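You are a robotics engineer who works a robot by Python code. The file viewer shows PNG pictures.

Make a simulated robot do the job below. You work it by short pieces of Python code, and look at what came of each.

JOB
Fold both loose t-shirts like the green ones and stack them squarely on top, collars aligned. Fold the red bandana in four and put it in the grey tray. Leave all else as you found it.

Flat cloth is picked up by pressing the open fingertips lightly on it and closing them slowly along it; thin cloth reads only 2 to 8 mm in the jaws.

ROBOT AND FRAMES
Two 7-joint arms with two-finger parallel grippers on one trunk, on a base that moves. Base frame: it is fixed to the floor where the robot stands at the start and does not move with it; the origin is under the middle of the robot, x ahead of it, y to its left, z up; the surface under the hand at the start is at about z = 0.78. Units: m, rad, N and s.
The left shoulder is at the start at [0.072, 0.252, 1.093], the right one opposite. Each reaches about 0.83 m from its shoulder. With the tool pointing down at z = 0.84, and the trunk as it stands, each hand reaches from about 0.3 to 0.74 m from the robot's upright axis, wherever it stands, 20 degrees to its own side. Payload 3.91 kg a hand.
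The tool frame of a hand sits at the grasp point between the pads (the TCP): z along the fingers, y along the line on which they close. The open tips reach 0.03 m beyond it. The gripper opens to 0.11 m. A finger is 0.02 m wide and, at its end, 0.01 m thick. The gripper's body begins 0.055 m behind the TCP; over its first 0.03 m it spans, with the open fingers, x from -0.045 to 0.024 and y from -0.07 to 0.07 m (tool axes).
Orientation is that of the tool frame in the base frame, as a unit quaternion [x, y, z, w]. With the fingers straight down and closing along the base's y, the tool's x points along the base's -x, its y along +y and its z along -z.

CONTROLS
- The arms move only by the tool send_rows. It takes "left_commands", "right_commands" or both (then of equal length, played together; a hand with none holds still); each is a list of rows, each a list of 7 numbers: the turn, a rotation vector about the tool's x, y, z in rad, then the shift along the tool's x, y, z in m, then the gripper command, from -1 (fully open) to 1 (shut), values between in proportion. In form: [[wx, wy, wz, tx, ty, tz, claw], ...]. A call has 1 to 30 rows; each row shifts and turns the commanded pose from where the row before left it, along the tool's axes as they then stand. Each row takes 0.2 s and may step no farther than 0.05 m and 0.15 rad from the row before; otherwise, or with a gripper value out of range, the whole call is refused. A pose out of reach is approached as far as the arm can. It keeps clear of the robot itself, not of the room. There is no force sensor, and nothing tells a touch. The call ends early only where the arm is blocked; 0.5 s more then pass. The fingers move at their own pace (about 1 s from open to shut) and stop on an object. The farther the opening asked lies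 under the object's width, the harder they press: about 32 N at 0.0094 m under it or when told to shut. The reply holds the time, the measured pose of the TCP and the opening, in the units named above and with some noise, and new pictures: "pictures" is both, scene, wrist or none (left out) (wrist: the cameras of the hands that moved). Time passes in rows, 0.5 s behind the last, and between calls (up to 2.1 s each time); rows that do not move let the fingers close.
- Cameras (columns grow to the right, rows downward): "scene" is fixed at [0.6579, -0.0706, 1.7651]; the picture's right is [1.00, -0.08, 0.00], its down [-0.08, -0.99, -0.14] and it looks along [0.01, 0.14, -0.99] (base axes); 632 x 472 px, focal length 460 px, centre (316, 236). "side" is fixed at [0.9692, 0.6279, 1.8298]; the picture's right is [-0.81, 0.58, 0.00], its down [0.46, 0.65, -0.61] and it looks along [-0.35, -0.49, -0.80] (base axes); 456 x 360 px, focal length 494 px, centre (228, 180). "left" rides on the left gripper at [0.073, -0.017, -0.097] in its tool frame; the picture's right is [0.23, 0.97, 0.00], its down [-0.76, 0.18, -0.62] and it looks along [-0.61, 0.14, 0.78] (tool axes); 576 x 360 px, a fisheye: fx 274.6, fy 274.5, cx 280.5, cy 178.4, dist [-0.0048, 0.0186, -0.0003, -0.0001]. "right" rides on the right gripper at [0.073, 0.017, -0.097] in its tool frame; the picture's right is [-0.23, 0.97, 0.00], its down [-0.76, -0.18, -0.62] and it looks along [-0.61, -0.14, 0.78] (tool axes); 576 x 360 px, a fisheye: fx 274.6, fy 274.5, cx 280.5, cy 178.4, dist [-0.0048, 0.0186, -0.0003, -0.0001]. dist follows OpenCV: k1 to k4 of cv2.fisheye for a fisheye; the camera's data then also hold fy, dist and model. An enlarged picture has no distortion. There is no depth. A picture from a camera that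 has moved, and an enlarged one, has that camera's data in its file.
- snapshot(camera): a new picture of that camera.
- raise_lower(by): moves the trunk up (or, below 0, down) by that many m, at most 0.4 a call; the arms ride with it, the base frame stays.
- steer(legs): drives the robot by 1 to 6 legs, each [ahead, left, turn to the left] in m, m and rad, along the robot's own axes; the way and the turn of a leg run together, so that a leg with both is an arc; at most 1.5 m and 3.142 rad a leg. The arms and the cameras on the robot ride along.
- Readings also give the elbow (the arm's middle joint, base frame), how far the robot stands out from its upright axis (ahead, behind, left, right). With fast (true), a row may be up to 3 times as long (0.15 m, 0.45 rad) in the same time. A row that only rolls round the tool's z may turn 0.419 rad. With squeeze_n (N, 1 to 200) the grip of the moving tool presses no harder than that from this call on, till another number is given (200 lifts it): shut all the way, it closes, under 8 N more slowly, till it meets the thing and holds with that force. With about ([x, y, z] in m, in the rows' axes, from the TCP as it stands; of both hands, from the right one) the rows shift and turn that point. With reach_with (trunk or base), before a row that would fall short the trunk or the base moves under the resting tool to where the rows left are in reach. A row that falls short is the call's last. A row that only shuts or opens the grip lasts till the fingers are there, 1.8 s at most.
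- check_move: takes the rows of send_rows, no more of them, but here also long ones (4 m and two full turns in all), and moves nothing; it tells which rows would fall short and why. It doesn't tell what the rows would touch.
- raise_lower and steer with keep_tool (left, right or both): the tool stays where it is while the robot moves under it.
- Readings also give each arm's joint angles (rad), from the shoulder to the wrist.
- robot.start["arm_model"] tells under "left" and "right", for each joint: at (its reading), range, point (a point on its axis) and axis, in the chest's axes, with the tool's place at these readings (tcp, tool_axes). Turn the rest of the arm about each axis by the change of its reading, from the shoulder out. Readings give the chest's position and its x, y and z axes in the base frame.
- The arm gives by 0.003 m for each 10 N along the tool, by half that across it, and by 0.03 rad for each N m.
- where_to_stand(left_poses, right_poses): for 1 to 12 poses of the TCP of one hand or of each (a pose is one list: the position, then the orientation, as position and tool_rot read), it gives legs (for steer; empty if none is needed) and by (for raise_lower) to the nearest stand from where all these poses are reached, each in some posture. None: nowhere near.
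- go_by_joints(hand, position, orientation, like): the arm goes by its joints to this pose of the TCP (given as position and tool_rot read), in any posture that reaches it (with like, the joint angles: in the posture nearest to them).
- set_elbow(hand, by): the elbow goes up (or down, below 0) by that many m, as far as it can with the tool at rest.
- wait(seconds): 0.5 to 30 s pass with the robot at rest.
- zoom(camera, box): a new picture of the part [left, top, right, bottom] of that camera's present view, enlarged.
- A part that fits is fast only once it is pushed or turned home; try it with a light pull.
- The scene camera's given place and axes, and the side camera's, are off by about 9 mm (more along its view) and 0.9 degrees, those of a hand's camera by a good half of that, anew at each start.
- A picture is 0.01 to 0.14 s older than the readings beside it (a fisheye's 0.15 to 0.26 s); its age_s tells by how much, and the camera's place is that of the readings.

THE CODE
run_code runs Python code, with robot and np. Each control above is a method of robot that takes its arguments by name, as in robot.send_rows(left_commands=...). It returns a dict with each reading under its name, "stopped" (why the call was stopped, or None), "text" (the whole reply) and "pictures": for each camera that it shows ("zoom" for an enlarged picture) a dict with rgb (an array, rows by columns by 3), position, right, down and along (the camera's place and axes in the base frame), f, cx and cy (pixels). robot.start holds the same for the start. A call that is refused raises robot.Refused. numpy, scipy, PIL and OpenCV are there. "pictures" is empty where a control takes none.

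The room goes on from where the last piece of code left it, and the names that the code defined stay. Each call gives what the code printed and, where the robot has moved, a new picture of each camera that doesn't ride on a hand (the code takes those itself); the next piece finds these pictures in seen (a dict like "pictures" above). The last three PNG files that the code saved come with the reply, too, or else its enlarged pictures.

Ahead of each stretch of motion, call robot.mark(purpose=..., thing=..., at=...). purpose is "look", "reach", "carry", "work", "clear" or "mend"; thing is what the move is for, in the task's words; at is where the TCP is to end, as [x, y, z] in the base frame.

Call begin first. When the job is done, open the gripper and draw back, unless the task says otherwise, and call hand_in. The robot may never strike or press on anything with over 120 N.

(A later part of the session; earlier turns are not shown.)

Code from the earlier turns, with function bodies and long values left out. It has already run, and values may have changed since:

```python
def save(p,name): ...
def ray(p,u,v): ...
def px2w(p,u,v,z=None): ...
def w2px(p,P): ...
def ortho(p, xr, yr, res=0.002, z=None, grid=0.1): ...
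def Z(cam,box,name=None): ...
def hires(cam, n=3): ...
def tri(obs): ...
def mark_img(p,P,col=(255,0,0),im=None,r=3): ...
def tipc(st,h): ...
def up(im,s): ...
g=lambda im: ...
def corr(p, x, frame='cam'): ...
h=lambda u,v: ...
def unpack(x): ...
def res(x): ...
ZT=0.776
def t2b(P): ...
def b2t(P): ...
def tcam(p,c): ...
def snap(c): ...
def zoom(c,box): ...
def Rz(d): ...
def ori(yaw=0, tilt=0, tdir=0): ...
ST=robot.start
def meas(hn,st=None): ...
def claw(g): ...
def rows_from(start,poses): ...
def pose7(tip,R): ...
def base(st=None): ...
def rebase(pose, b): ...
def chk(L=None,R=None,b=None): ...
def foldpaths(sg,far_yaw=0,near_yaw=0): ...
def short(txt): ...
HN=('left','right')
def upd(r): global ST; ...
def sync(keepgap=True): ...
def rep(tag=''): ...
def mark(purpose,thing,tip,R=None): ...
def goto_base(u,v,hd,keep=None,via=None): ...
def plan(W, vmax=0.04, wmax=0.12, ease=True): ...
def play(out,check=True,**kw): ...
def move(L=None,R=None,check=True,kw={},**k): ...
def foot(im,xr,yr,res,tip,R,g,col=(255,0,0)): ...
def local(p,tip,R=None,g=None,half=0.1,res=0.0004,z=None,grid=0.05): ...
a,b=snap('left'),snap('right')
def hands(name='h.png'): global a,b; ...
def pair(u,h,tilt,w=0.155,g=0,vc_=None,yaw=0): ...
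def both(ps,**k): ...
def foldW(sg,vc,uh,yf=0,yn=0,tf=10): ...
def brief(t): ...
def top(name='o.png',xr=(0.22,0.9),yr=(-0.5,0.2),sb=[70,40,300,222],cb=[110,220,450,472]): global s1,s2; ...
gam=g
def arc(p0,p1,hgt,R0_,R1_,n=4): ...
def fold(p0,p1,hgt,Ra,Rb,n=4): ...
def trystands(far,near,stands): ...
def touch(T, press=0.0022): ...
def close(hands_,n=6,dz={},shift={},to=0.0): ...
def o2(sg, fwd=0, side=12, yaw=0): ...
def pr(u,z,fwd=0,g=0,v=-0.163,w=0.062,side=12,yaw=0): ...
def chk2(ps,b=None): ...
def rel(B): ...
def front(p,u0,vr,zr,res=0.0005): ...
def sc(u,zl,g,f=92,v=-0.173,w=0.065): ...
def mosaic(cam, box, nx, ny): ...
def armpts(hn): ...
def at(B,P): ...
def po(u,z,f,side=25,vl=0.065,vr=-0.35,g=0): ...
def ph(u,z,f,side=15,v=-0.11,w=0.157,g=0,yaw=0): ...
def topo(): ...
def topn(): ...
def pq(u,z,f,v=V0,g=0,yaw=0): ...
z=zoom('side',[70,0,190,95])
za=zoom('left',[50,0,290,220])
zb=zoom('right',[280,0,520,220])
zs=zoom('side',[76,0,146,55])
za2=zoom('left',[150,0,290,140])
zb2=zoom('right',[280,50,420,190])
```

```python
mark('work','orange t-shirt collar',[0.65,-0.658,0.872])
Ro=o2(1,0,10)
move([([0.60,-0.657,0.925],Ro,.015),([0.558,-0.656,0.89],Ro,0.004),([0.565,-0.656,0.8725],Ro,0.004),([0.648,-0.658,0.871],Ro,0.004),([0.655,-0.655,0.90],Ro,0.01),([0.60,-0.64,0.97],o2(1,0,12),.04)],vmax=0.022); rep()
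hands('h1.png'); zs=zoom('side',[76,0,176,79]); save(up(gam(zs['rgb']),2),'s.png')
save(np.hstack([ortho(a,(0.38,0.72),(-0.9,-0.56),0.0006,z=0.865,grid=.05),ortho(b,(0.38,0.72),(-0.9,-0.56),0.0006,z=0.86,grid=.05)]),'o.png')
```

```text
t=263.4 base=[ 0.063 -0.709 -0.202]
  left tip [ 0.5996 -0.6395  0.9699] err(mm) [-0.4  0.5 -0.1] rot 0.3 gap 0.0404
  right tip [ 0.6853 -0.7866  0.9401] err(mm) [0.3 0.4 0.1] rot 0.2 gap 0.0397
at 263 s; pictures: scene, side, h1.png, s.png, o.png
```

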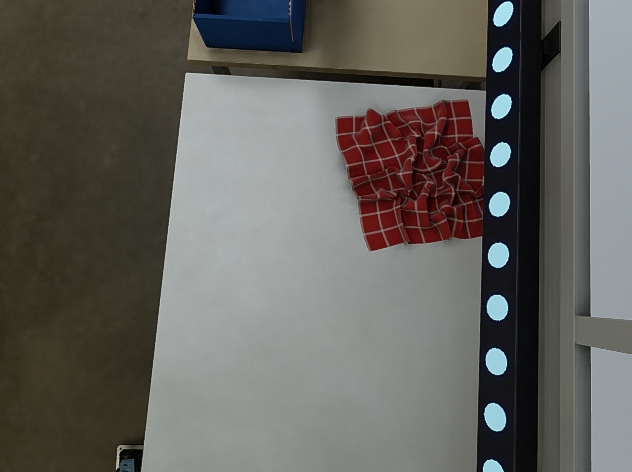

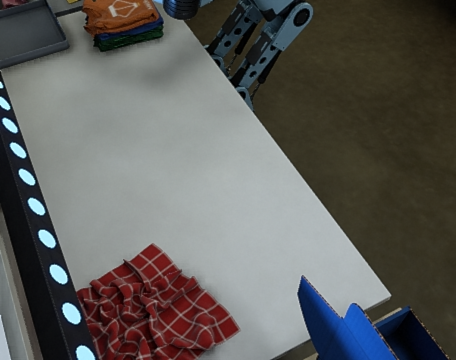

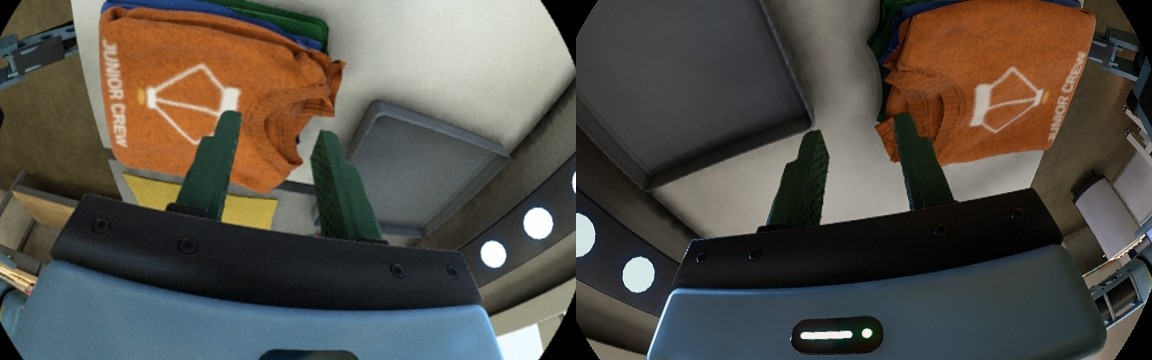

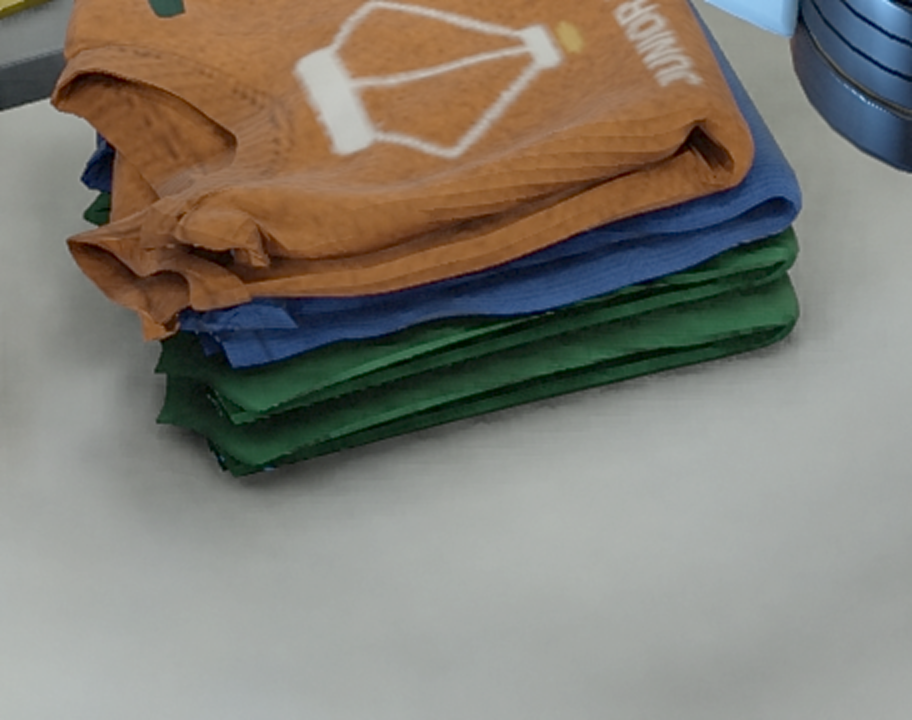

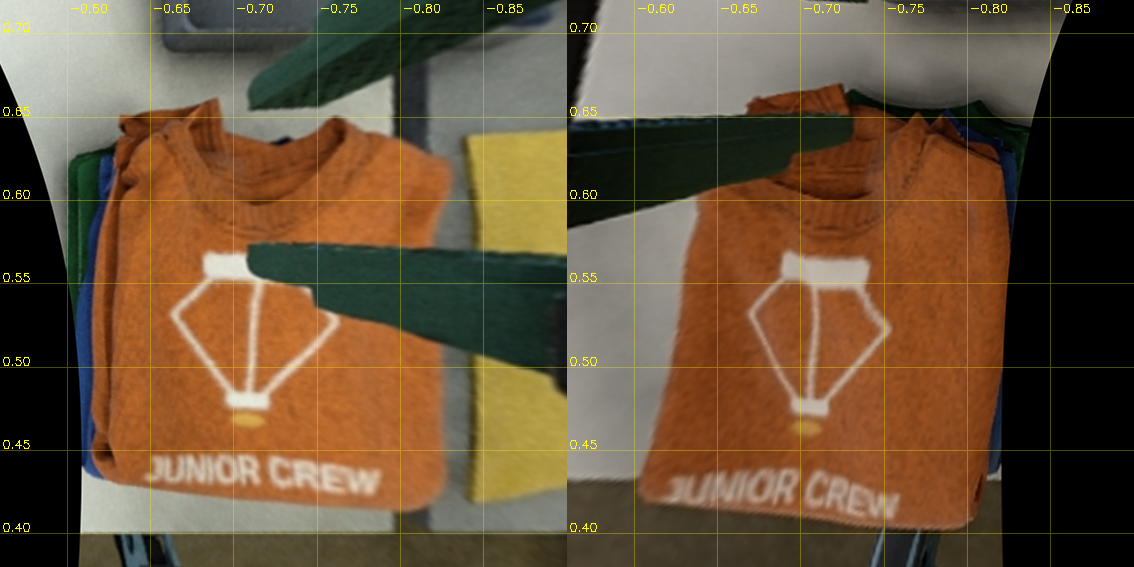

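```python
za=zoom('left',[300,80,530,260]); zb=zoom('right',[40,0,280,210]); zs=zoom('side',[0,0,100,79])
save(np.hstack([gam(za['rgb']),gam(zb['rgb'])]),'h.png')
save(np.hstack([gam(ortho(p,(0.65,1.1),(-1.05,-0.6),0.001,z=0.803,grid=.05)) for p in(a,b,zs)]),'o.png')
m1=zoom('scene',[320,90,500,260]); m2=zoom('side',[60,230,250,360])
save(np.hstack([ortho(p,(0.62,1.08),(0.06,0.52),0.0007,z=0.779,grid=.05) for p in(m1,m2)]),'o2.png')
```

```text
at 263 s; pictures: h.png, o.png, o2.png
```

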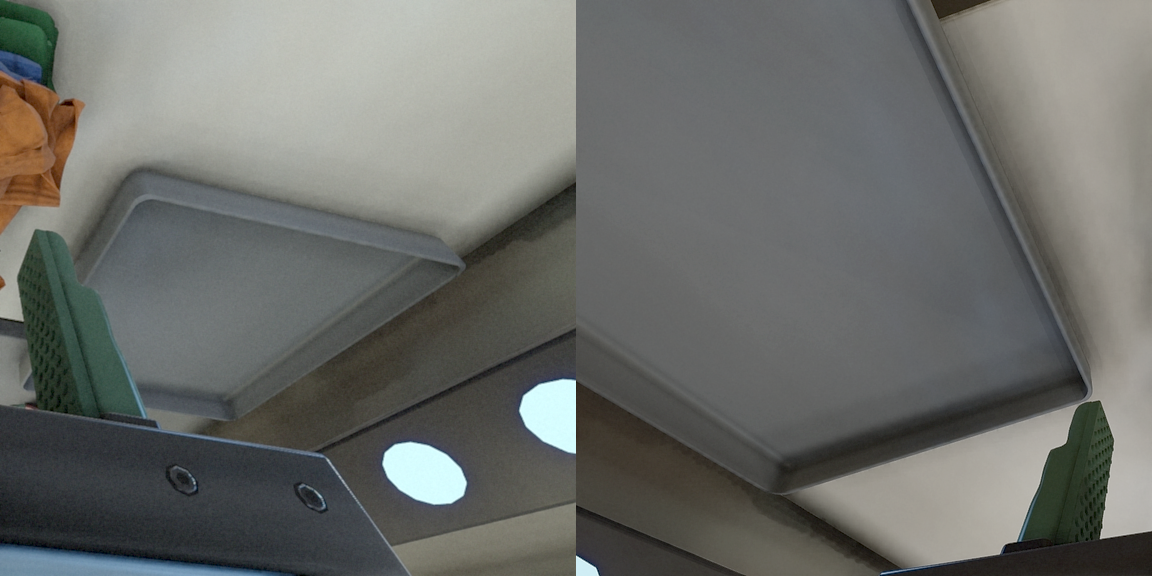

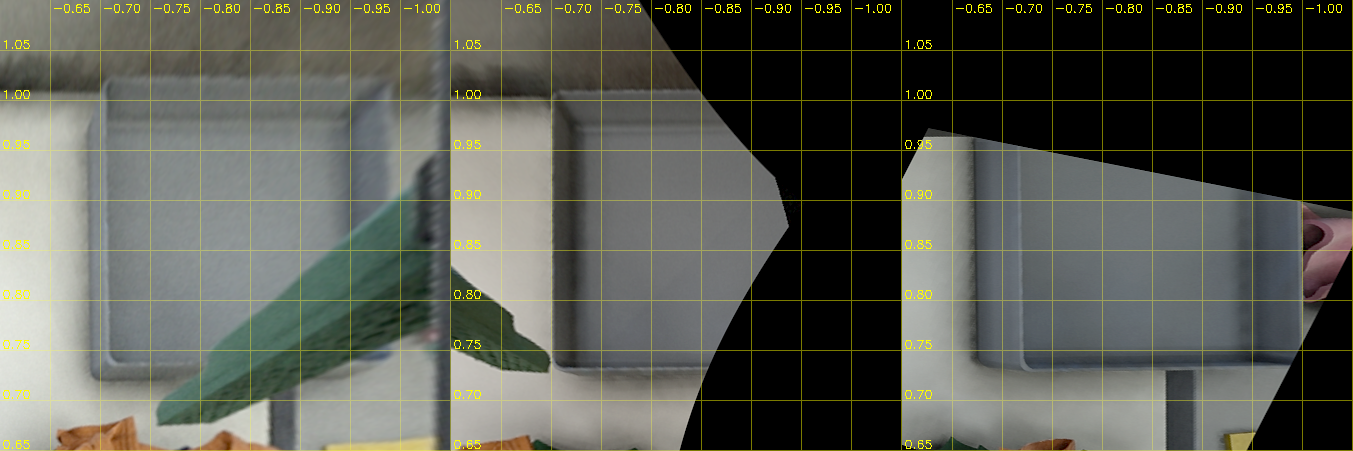

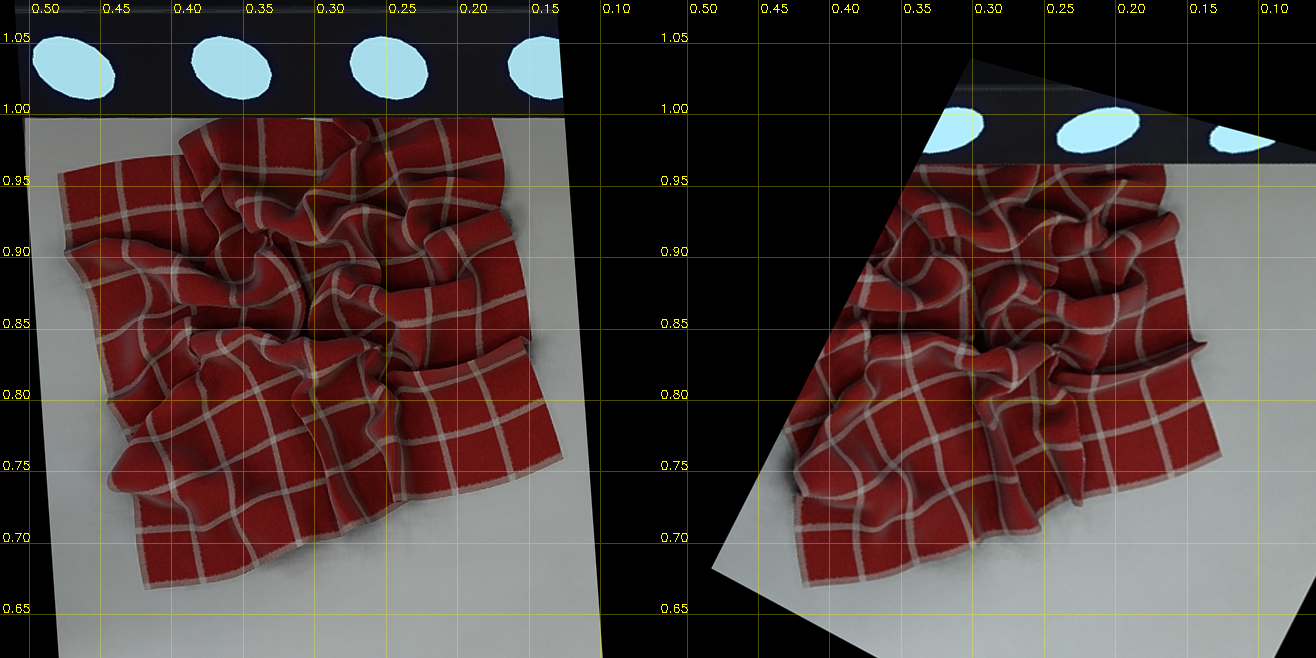

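```python
import inspect
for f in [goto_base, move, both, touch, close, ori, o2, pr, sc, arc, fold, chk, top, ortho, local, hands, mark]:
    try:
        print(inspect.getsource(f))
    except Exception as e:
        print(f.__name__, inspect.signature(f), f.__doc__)
rep()
ps=snap('scene'); pd=snap('side')
save(up(ps['rgb'],2),'a.png') if False else None
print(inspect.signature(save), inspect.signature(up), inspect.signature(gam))
```

```text
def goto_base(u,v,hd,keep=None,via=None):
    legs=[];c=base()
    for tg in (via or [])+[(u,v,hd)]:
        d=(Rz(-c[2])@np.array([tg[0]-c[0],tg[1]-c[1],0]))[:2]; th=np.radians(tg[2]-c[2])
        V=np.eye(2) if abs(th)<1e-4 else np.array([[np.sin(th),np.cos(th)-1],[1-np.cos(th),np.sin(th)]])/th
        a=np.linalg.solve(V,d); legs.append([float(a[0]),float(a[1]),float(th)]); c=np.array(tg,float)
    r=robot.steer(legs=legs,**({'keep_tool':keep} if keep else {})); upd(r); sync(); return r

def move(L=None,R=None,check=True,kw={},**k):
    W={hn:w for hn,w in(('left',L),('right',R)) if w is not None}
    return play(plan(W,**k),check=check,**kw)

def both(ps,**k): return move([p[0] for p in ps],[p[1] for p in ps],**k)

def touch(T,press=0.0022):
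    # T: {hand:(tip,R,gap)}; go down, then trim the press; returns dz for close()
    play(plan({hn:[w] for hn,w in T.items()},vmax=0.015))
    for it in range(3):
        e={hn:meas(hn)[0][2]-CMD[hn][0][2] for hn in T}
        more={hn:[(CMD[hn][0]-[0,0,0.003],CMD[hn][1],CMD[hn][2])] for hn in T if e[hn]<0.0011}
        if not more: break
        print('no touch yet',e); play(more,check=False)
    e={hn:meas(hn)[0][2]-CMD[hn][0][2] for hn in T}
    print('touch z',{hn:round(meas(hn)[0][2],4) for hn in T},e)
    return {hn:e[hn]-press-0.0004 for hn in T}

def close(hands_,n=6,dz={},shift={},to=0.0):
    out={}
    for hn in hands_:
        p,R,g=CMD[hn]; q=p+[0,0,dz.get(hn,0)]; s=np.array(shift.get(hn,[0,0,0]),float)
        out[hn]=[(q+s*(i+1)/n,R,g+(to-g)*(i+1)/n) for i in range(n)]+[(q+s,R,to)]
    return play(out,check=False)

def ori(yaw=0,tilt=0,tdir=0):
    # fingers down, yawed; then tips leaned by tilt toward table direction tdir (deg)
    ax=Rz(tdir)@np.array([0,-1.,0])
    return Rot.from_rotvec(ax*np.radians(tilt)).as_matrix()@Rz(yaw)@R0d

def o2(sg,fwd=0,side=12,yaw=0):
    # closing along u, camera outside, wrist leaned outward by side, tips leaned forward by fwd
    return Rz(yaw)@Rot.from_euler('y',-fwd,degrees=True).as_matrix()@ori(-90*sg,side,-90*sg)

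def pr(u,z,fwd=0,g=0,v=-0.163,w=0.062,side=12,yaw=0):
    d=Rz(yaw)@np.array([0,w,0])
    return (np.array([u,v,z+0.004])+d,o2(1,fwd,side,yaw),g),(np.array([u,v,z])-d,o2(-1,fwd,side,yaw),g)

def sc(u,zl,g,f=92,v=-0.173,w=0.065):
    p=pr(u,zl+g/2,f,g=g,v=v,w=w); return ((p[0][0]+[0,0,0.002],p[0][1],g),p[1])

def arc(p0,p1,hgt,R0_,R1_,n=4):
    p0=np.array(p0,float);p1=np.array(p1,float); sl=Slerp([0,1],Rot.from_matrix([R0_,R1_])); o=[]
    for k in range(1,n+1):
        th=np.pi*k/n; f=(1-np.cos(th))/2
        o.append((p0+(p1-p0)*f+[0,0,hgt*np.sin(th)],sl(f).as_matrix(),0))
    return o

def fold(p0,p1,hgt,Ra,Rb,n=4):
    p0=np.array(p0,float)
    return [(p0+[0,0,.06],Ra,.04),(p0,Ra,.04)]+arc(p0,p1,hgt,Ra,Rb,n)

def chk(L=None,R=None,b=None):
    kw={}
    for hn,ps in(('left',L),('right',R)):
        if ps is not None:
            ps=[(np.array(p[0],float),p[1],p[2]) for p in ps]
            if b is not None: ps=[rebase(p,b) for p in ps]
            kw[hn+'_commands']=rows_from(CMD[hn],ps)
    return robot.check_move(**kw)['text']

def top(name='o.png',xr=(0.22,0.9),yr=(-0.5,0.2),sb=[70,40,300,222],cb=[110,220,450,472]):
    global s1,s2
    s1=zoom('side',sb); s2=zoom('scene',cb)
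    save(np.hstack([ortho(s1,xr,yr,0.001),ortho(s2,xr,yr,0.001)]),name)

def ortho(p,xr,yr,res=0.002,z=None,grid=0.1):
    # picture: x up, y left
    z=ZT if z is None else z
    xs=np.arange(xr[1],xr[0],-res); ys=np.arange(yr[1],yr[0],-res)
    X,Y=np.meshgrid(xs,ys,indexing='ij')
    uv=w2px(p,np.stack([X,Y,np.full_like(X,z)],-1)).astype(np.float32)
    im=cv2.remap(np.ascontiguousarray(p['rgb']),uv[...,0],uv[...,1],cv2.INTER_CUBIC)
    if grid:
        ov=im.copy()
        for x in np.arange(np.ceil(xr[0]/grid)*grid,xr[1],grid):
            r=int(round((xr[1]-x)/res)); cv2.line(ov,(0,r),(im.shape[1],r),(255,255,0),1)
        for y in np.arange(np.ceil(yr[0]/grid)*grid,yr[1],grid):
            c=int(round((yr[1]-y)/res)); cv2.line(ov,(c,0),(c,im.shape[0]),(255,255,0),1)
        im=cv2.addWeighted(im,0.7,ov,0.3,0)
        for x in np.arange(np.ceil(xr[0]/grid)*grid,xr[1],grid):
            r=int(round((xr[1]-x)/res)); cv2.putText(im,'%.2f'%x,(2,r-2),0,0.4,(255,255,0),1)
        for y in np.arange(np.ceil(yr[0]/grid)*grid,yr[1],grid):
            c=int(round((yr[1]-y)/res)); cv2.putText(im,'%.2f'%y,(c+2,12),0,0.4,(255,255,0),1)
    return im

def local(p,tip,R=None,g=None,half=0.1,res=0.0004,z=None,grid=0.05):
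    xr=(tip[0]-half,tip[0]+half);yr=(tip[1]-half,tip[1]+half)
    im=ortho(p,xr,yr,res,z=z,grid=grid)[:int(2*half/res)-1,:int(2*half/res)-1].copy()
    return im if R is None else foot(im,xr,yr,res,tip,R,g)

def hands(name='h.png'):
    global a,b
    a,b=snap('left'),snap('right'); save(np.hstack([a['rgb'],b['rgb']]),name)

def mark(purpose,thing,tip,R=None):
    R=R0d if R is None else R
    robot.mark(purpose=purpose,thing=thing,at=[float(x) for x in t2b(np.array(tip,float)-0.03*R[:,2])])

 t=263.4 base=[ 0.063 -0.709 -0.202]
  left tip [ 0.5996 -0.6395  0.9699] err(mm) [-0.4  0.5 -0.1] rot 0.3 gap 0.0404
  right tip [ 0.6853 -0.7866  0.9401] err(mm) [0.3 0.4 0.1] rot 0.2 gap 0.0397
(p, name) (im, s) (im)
at 263 s; pictures: none, as the robot has not moved
```

```python
ps=snap('scene'); pd=snap('side')
print(ps['rgb'].shape,pd['rgb'].shape)
save(np.hstack([up(ps['rgb'],1.5)[:700], np.pad(up(pd['rgb'],1.9),((0,20),(0,0),(0,0)))[:700]]),'a.png')
for cam,p in (('scene',ps),('side',pd)):
    c=np.array([[0.62,0.55,ZT],[0.62,0.05,ZT],[1.08,0.55,ZT],[1.08,0.05,ZT]])
    print(cam,w2px(p,c))
```

```text
(472, 632, 3) (360, 456, 3)
scene [[317.8162  60.6477]
 [301.1416 282.7015]
 [522.6623  73.6134]
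 [519.5066 298.2883]]
side [[291.7137 375.6234]
 [192.2095 199.4577]
 [ 74.6901 494.1267]
 [ 15.0631 271.7901]]
at 263 s; pictures: a.png
```

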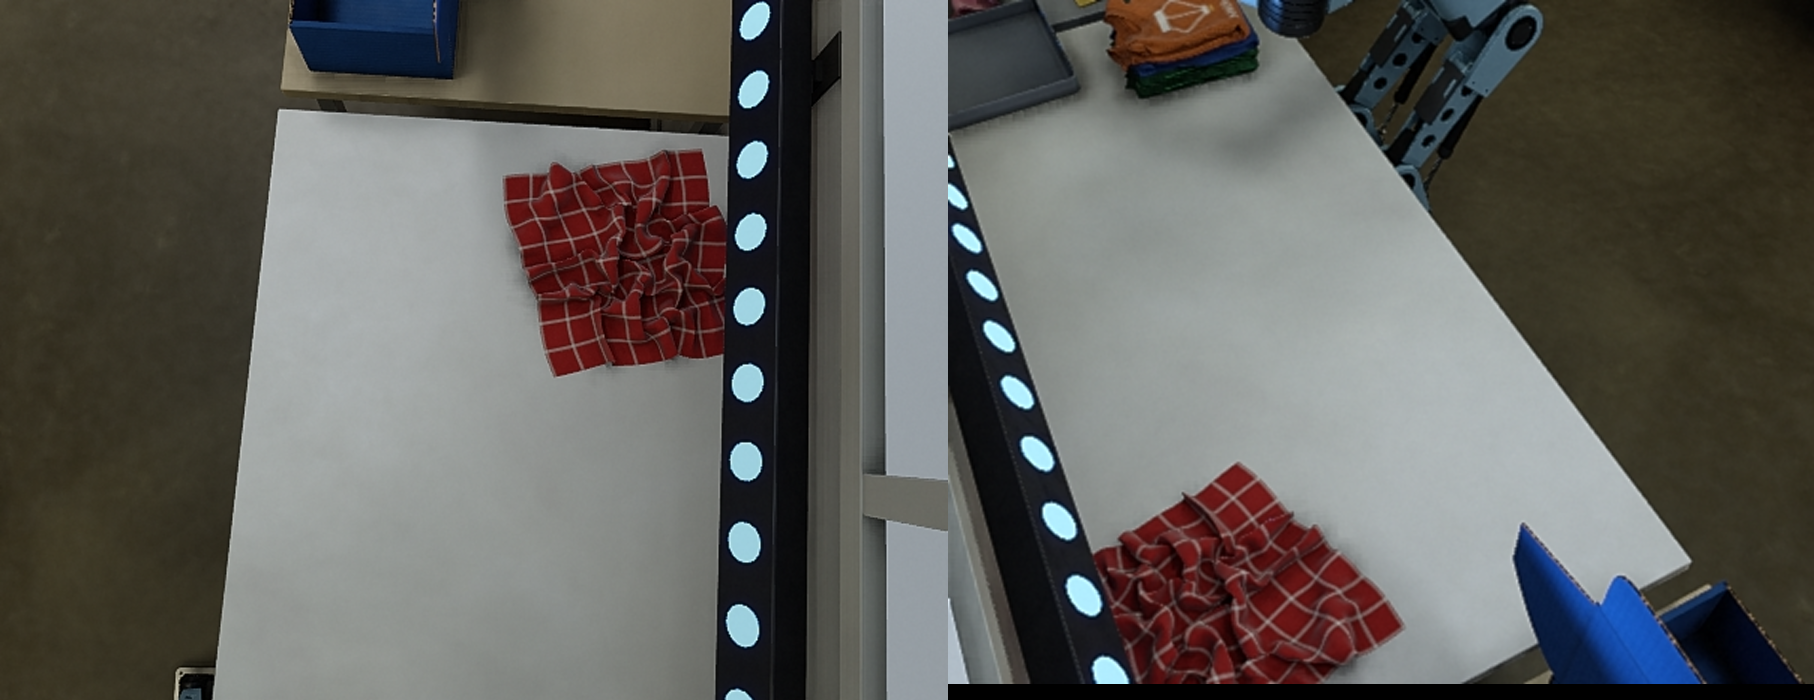

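```python
z1=zoom('scene',[320,85,500,265]); z2=zoom('side',[60,230,260,360])
A=ortho(z1,(0.62,1.05),(0.08,0.52),0.0005,grid=0.05); B=ortho(z2,(0.62,1.05),(0.08,0.52),0.0005,grid=0.05)
save(np.hstack([gam(A),gam(B)]),'a.png')
```

```text
at 263 s; pictures: a.png
```

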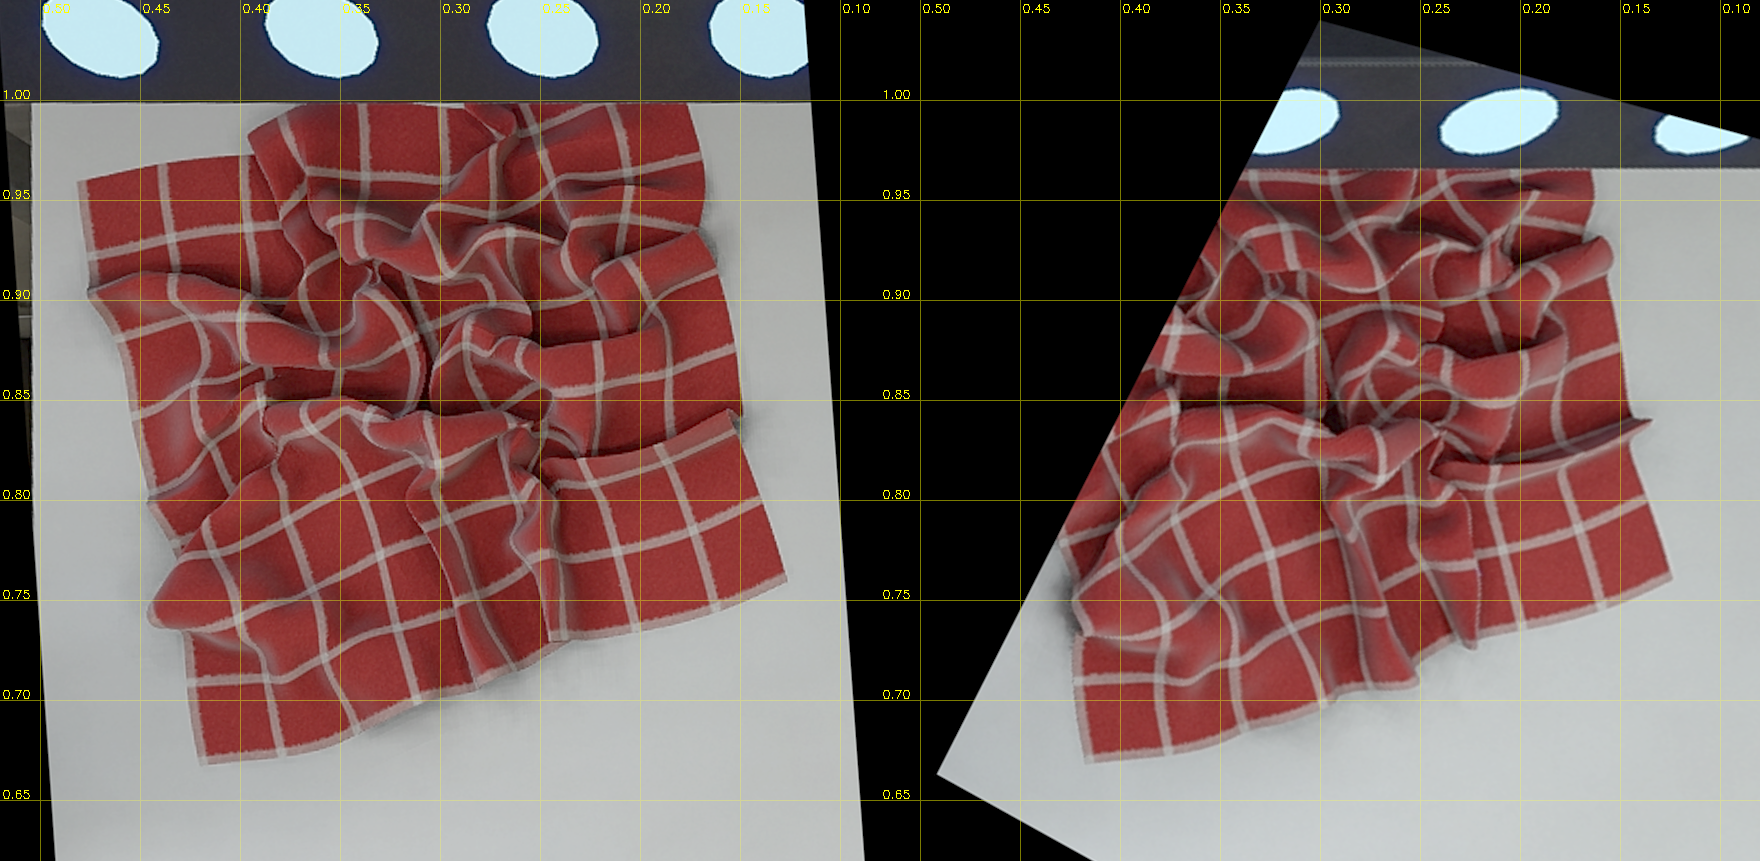

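```python
l1=zoom('scene',[180,0,340,120]); l2=zoom('side',[280,250,440,360])
print(l1['rgb'].shape,l2['rgb'].shape)
h=min(l1['rgb'].shape[0],l2['rgb'].shape[0])
save(np.hstack([gam(l1['rgb'])[:h],gam(l2['rgb'])[:h]]),'a.png')
hands('h.png')
print(armpts('left'),armpts('right'))
```

```text
(472, 632, 3) (360, 456, 3)
(array([ 0.4488, -0.3388,  1.103 ]), array([ 0.5996, -0.5945,  1.1853])) (array([ 0.4672, -1.0073,  1.1013]), array([ 0.7159, -0.8319,  1.1533]))
at 263 s; pictures: a.png, h.png
```

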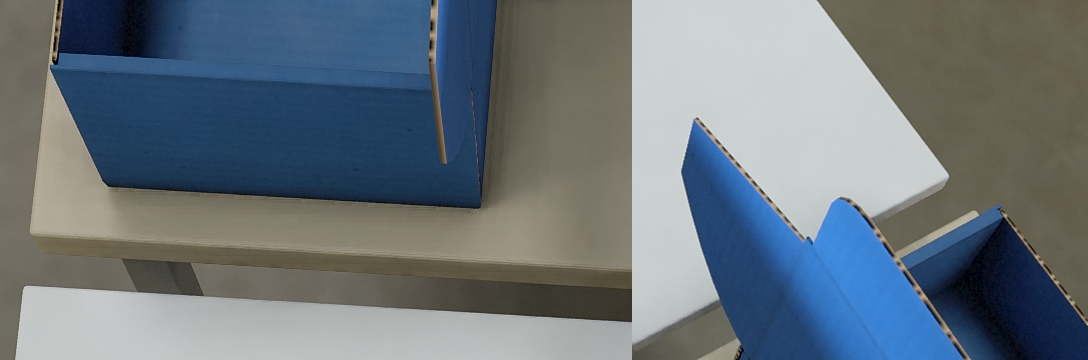

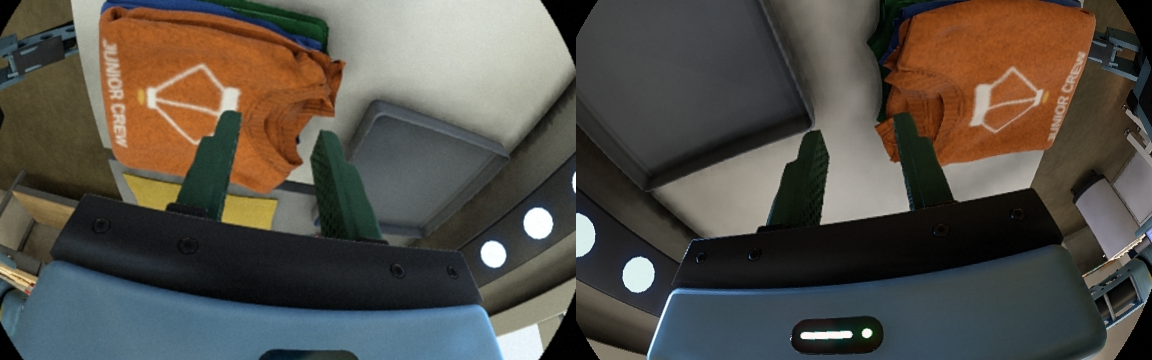

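```python
print(tri([(l1,443,162),(l2,65,119)]))
print(tri([(l1,432,62),(l2,175,241)]))
print(tri([(l1,53,66),(l2,369,208)]))
print(robot.start['arm_model']['left'])
print({k:v for k,v in ST.items() if k not in('pictures','text','arm_model')})
```

```text
(array([0.5759, 0.4556, 1.0182]), array([0.0085, 0.0085]))
(array([0.5518, 0.539 , 0.9689]), array([0.0191, 0.0191]))
(array([0.3667, 0.5651, 0.8911]), array([0.0001, 0.0001]))
{'at': [1.82387, 0.82606, -0.93654, 2.28394, 1.71252, -2.01586, 1.4371], 'range': [[-1.15192, 2.96706], [-0.40143, 2.56563], [-2.56563, 2.56563], [0.03491, 2.51327], [-2.86234, 2.86234], [-2.00713, 2.00713], [-3.00197, 3.00197]], 'point': [[0.02, 0.182, 0.0], [0.02, 0.252, 0.0], [0.0855, 0.3254, 0.0169], [0.2512, 0.4803, 0.0781], [0.2638, 0.3984, 0.1389], [0.2413, 0.2116, 0.2298], [0.269, 0.2117, 0.1823]], 'axis': [[0.0, -1.0, 0.0], [-0.2504, 0.0, 0.9682], [-0.6562, -0.7352, -0.1697], [0.6234, -0.4016, -0.6708], [0.1078, 0.8939, -0.435], [-0.8547, -0.1401, -0.4998], [-0.5047, -0.0006, 0.8633]], 'slides': [False, False, False, False, False, False, False], 'tcp': [0.3372, 0.2118, 0.0658], 'tool_axes': [[-0.8632, -0.007, -0.5047], [-0.0063, 1.0, -0.003], [0.5047, 0.0006, -0.8633]]}
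{'stopped': None, 'time_s': 263.4, 'left_position': [0.5, -0.7146, 0.9993], 'left_tool_rot': [0.752, 0.651, -0.078, 0.067], 'left_finger_gap': 0.0404, 'left_joint angles': [2.101, 0.452, -1.302, 1.59, 1.665, -1.653, -0.414], 'left_elbow': [0.3941, -0.4011, 1.103], 'right_position': [0.5655, -0.8855, 0.9692], 'right_tool_rot': [-0.643, 0.756, 0.121, 0.032], 'right_finger_gap': 0.0397, 'right_joint angles': [2.101, 0.223, -1.349, 0.949, 1.693, -1.717, -0.801], 'right_elbow': [0.3141, -1.065, 1.1013], "left joints allow a turn about the tool's z of": [2.443, -3.491], 'trunk travel left (down, up)': [-0.358, 0.156], 'robot x, y, heading': [-0.0417, -0.7109, -0.151], 'stands out': [0.71, 0.3, 0.44, 0.37], 'chest position': [0.0135, -0.7193, 1.1036], 'chest axes': [[0.8546, -0.1279, -0.5033], [0.148, 0.989, 0.0], [0.4977, -0.0745, 0.8641]]}
at 263 s; pictures: none, as the robot has not moved
```

```python
def elbow_pred(B,hn,tip,R,ze=1.10):
    s=1 if hn=='left' else -1
    S=np.array([B[0],B[1],0])+Rz(B[2])@np.array([0.072,0.252*s,1.093]); W=np.array(tip)-0.22*R[:,2]
    d=np.linalg.norm(W-S); e=(W-S)/d; a_=(0.334**2-0.309**2+d*d)/(2*d); h=np.sqrt(max(0.334**2-a_*a_,0))
    n1=np.cross([0,0,1.],e)*s; n1/=np.linalg.norm(n1); n2=np.cross(e,n1)*s
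    C=S+a_*e; sn=np.clip((ze-C[2])/(h*n2[2]+1e-9),-1,1); E=C+h*(np.sqrt(1-sn*sn)*n1+sn*n2)
    return E,W,d
print('model check',elbow_pred(base(),'left',*meas('left')[:2]),armpts('left'))
def lidgap(E,W):
    P=np.array([E+(W-E)*t for t in np.linspace(0,1,30)]); 
    Q=np.array([[0.57,v,z] for v in np.arange(0.455,0.7,0.01) for z in np.arange(0.9,1.11,0.01)])
    return np.linalg.norm(P[:,None]-Q[None],axis=2).min()
cL=np.array([0.6685,0.418,0]); cR=np.array([0.7605,0.126,0])
yL,yR=6,22; G=0.036
RL=o2(1,0,-18,yL); RR=o2(-1,0,12,yR)
pL=cL+Rz(yL)@np.array([0.002+G/2,-0.016,0.781]); pR=cR+Rz(yR)@np.array([0.002+G/2,0.016,0.7768])
print(pL,pR)
for B in [(0.15,-0.02,17),(0.13,0.0,17),(0.14,-0.02,20),(0.15,-0.05,17)]:
    print(B)
    for dz in (0,0.07,0.15):
        E,W,d=elbow_pred(B,'left',pL+[0,0,dz],RL); print('  ',dz,E.round(3),W.round(3),round(d,3),'lid',round(lidgap(E,W),3), 'right d',round(elbow_pred(B,'right',pR+[0,0,dz],RR)[2],3))
    print(chk([(pL+[0,0,0.07],RL,G),(pL,RL,G)],[(pR+[0,0,0.07],RR,G),(pR,RR,G)],b=B)[:400])
```

```text
model check (array([ 0.4483, -0.3389,  1.1   ]), array([ 0.5996, -0.5945,  1.1853]), np.float64(0.49201783466215476)) (array([ 0.4488, -0.3388,  1.103 ]), array([ 0.5996, -0.5945,  1.1853]))
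[0.6901 0.4042 0.781 ] [0.773  0.1483 0.7768]
(0.15, -0.02, 17)
   0 [0.423 0.427 1.1  ] [0.697 0.337 0.99 ] 0.569 lid 0.072 right d 0.614
   0.07 [0.41  0.445 1.1  ] [0.697 0.337 1.06 ] 0.561 lid 0.066 right d 0.607
   0.15 [0.411 0.445 1.1  ] [0.697 0.337 1.14 ] 0.562 lid 0.067 right d 0.608
every row is in reach
(0.13, 0.0, 17)
   0 [0.42  0.418 1.1  ] [0.697 0.337 0.99 ] 0.586 lid 0.078 right d 0.62
   0.07 [0.408 0.439 1.1  ] [0.697 0.337 1.06 ] 0.578 lid 0.069 right d 0.612
   0.15 [0.408 0.439 1.1  ] [0.697 0.337 1.14 ] 0.579 lid 0.07 right d 0.614
every row is in reach
(0.14, -0.02, 20)
   0 [0.415 0.4   1.1  ] [0.697 0.337 0.99 ] 0.592 lid 0.088 right d 0.609
   0.07 [0.403 0.421 1.1  ] [0.697 0.337 1.06 ] 0.584 lid 0.079 right d 0.601
   0.15 [0.403 0.421 1.1  ] [0.697 0.337 1.14 ] 0.585 lid 0.079 right d 0.603
every row is in reach
(0.15, -0.05, 17)
   0 [0.417 0.406 1.1  ] [0.697 0.337 0.99 ] 0.575 lid 0.084 right d 0.632
   0.07 [0.403 0.424 1.1  ] [0.697 0.337 1.06 ] 0.567 lid 0.077 right d 0.624
   0.15 [0.403 0.424 1.1  ] [0.697 0.337 1.14 ] 0.568 lid 0.078 right d 0.626
every row is in reach
at 263 s; pictures: scene, side
```

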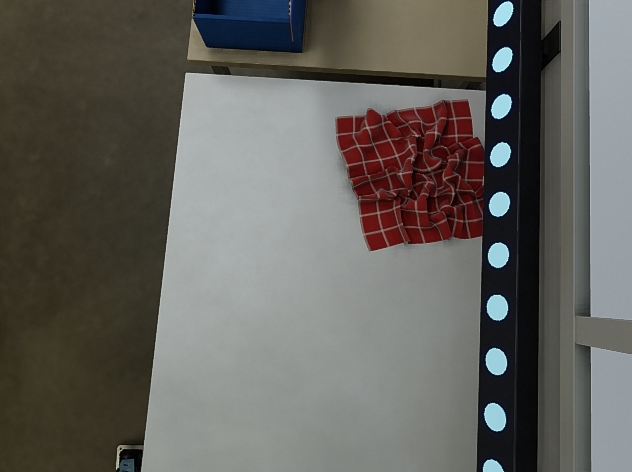

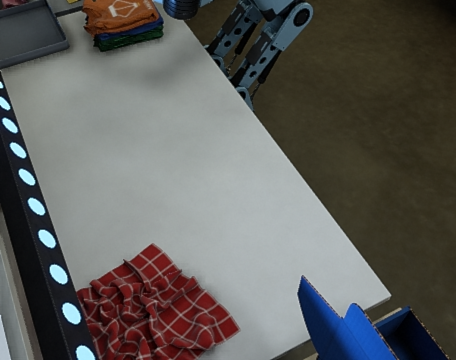

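```python
mark('reach','red bandana',pL,RL)
r=goto_base(0.135,-0.025,21); print(r['stopped']); rep()
B=base()
print(armpts('left'))
ok=None
E,W,d=elbow_pred(B,'left',pL+[0,0,0.05],RL); print(E,W,lidgap(E,W))
if r['stopped'] is None and lidgap(E,W)>0.075:
    ok=move([(pL+[0,0,0.045],RL,G)],[(pR+[0,0,0.045],RR,G)])
print(ok); rep(); E,W=armpts('left'); print(E,W,lidgap(E,W))
hands('h.png')
save(np.hstack([local(a,pL,RL,G,half=0.07,res=0.0003),local(b,pR,RR,G,half=0.07,res=0.0003)]),'a.png')
```

```text
None
 t=269.9 base=[ 0.134 -0.024 21.112]
  left tip [0.6071 0.2344 0.97  ] err(mm) [0. 0. 0.] rot 0.0 gap 0.0404
  right tip [0.7403 0.1288 0.9397] err(mm) [0. 0. 0.] rot 0.0 gap 0.0397
(array([0.3563, 0.4605, 1.102 ]), array([0.5904, 0.278 , 1.185 ]))
[0.4011 0.4019 1.1   ] [0.6972 0.3366 1.0402] 0.08832463150431755
True
 t=271.8 base=[ 0.134 -0.024 21.112]
  left tip [0.6899 0.4036 0.8267] err(mm) [-0.2 -0.6  0.7] rot 0.3 gap 0.0363
  right tip [0.7723 0.1476 0.8225] err(mm) [-0.7 -0.7  0.7] rot 0.2 gap 0.0362
[0.3981 0.4019 1.068 ] [0.6978 0.3358 1.0358] 0.0889555135439953
at 272 s; pictures: scene, side, h.png, a.png
```

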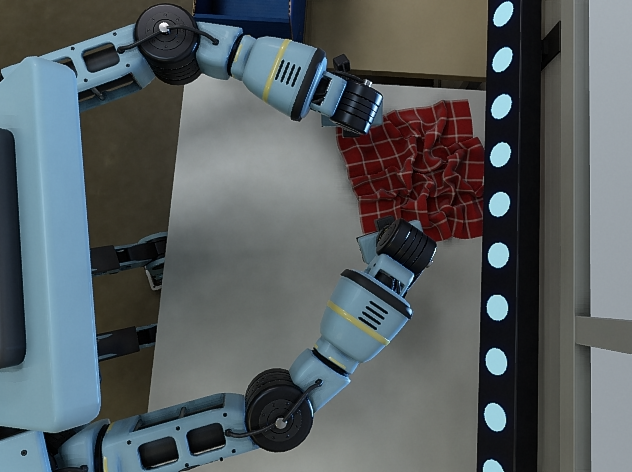

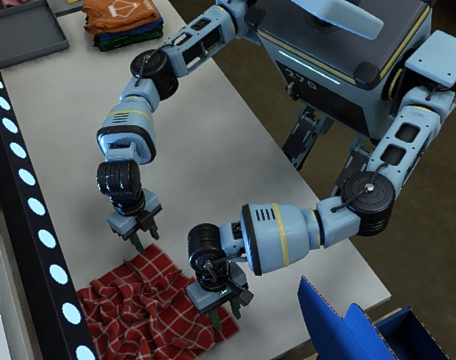

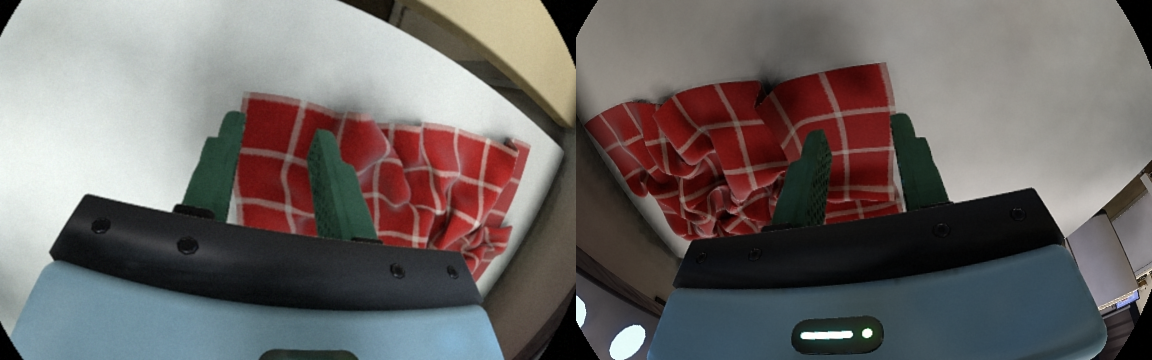

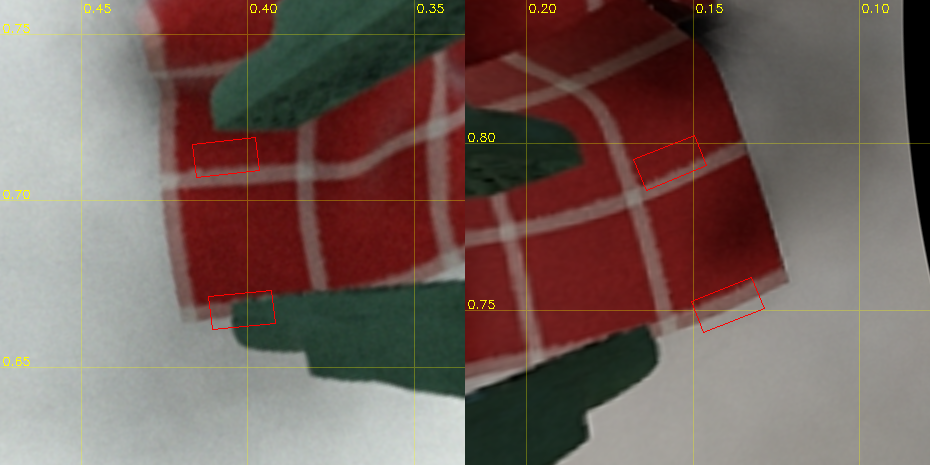

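```python
G=0.034
pL2=pL+Rz(yL)@np.array([-0.004,0.002,0]); pR2=pR+Rz(yR)@np.array([-0.002,-0.003,0])
mark('reach','red bandana',pL2,RL)
dz=touch({'left':(pL2+[0,0,0.001],RL,G),'right':(pR2,RR,G)})
print(dz)
close(HN,dz=dz,shift={'left':Rz(yL)@np.array([0.006,0,0]),'right':Rz(yR)@np.array([0.006,0,0])})
rep(); hands('h.png')
```

```text
touch z {'left': np.float64(0.7867), 'right': np.float64(0.7798)} {'left': np.float64(0.004706414230912448), 'right': np.float64(0.0029928863864379096)}
{'left': np.float64(0.0021064142309124476), 'right': np.float64(0.00039288638643790946)}
 t=274.8 base=[ 0.134 -0.024 21.112]
  left tip [0.6913 0.4063 0.7871] err(mm) [-0.5 -0.1  2.9] rot 0.3 gap 0.0020
  right tip [0.777  0.1462 0.7798] err(mm) [-0.9 -0.8  2.6] rot 0.3 gap 0.0016
at 275 s; pictures: scene, side, h.png
```

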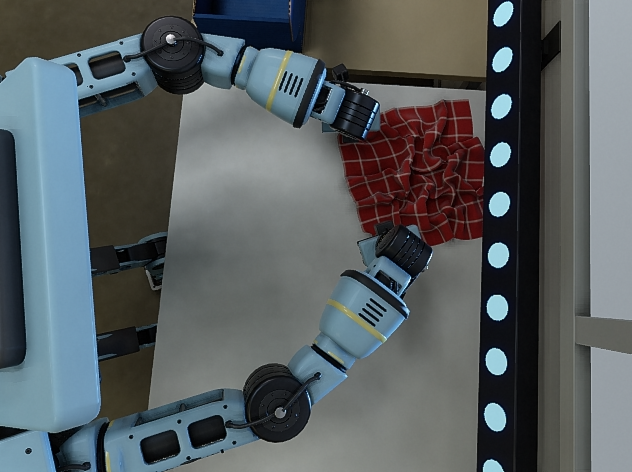

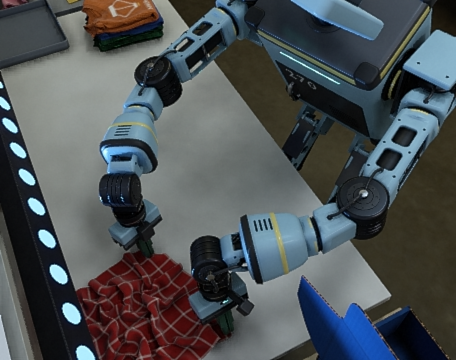

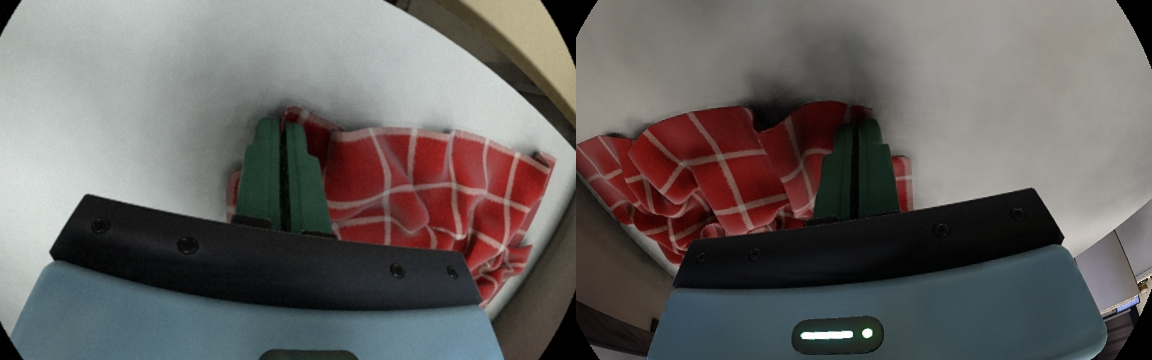

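```python
B=base()
def rp(x,y,z,B_=None):
    B_=base() if B_ is None else B_
    return np.array([B_[0],B_[1],0])+Rz(B_[2])@np.array([x,y,z])
hd=B[2]
L1=(rp(0.645,0.165,0.90),o2(1,6,-18,10),0); R1=(rp(0.645,-0.115,0.90),o2(-1,6,12,hd),0)
L2=(rp(0.59,0.11,1.24),o2(1,42,-10,hd),0); R2=(rp(0.59,-0.215,1.24),o2(-1,42,12,hd),0)
print(chk([L1,L2],[R1,R2])[:300])
for P in (L1,L2):
    E,W,d=elbow_pred(B,'left',P[0],P[1]); print(E,W,d,lidgap(E,W))
mark('work','red bandana',L2[0],L2[1])
print(move([L1,L2],[R1,R2])); rep(); hands('h.png')
```

```text
every row is in reach
[0.3874 0.4241 1.1   ] [0.6667 0.292  1.1081] 0.5590079874630772 0.10614508038783194
[0.4433 0.2103 1.1027] [0.5234 0.2037 1.401 ] 0.5162282449162603 0.2735016033025776
True
 t=278.1 base=[ 0.134 -0.024 21.112]
  left tip [0.6445 0.2918 1.2404] err(mm) [-0.4  0.2  0.4] rot 0.3 gap 0.0019
  right tip [ 0.7624 -0.012   1.2399] err(mm) [ 0.5 -0.4 -0.1] rot 0.3 gap 0.0016
at 278 s; pictures: scene, side, h.png
```

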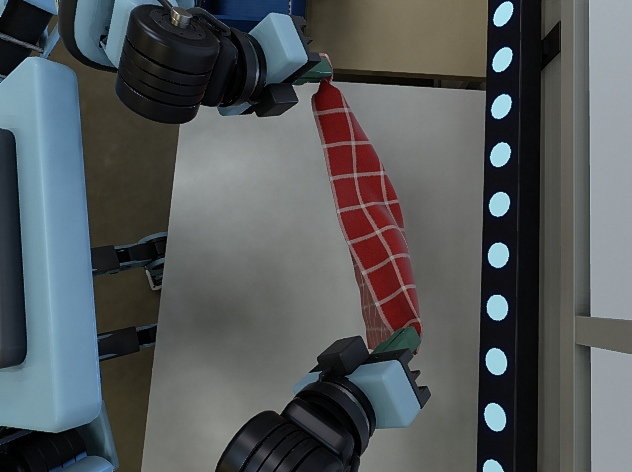

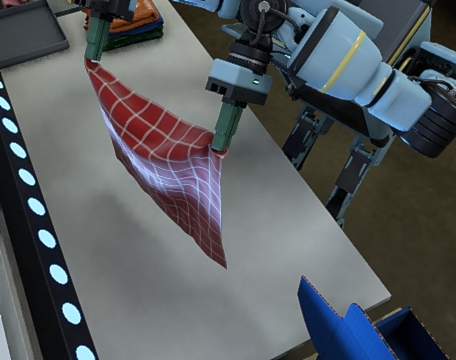

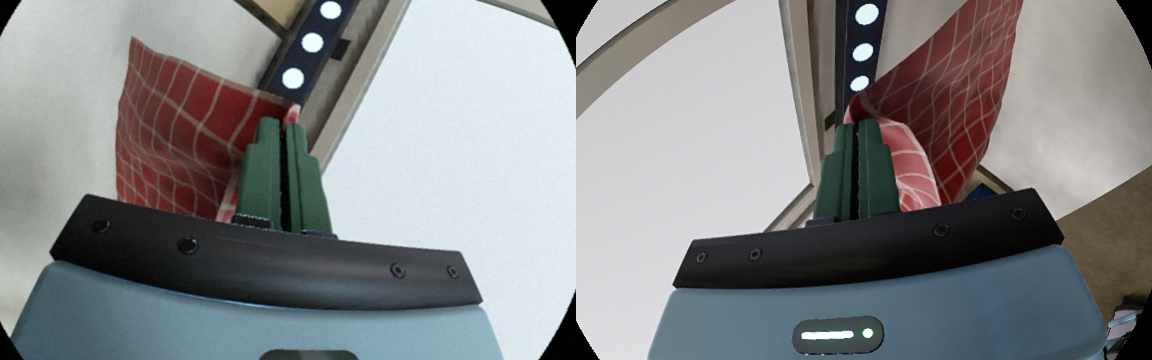

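```python
z2=zoom('side',[60,40,260,280]); z1=zoom('scene',[240,60,480,370])
print(z1['rgb'].shape,z2['rgb'].shape)
save(np.hstack([up(z2['rgb'],900/z2['rgb'].shape[0])[:899],up(z1['rgb'],900/z1['rgb'].shape[0])[:899]]),'a.png')
```

```text
(472, 632, 3) (360, 456, 3)
at 280 s; pictures: none, as the robot has not moved
```

```python
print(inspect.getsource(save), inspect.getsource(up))
im=np.hstack([up(z2['rgb'],2)[:720],up(z1['rgb'],720/472)[:720]]); print(im.shape)
save(im,'b.png')
```

```text
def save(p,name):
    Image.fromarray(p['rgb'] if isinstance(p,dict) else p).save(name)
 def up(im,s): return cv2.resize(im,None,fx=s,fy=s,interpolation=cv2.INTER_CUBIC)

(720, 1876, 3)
at 280 s; pictures: b.png
```

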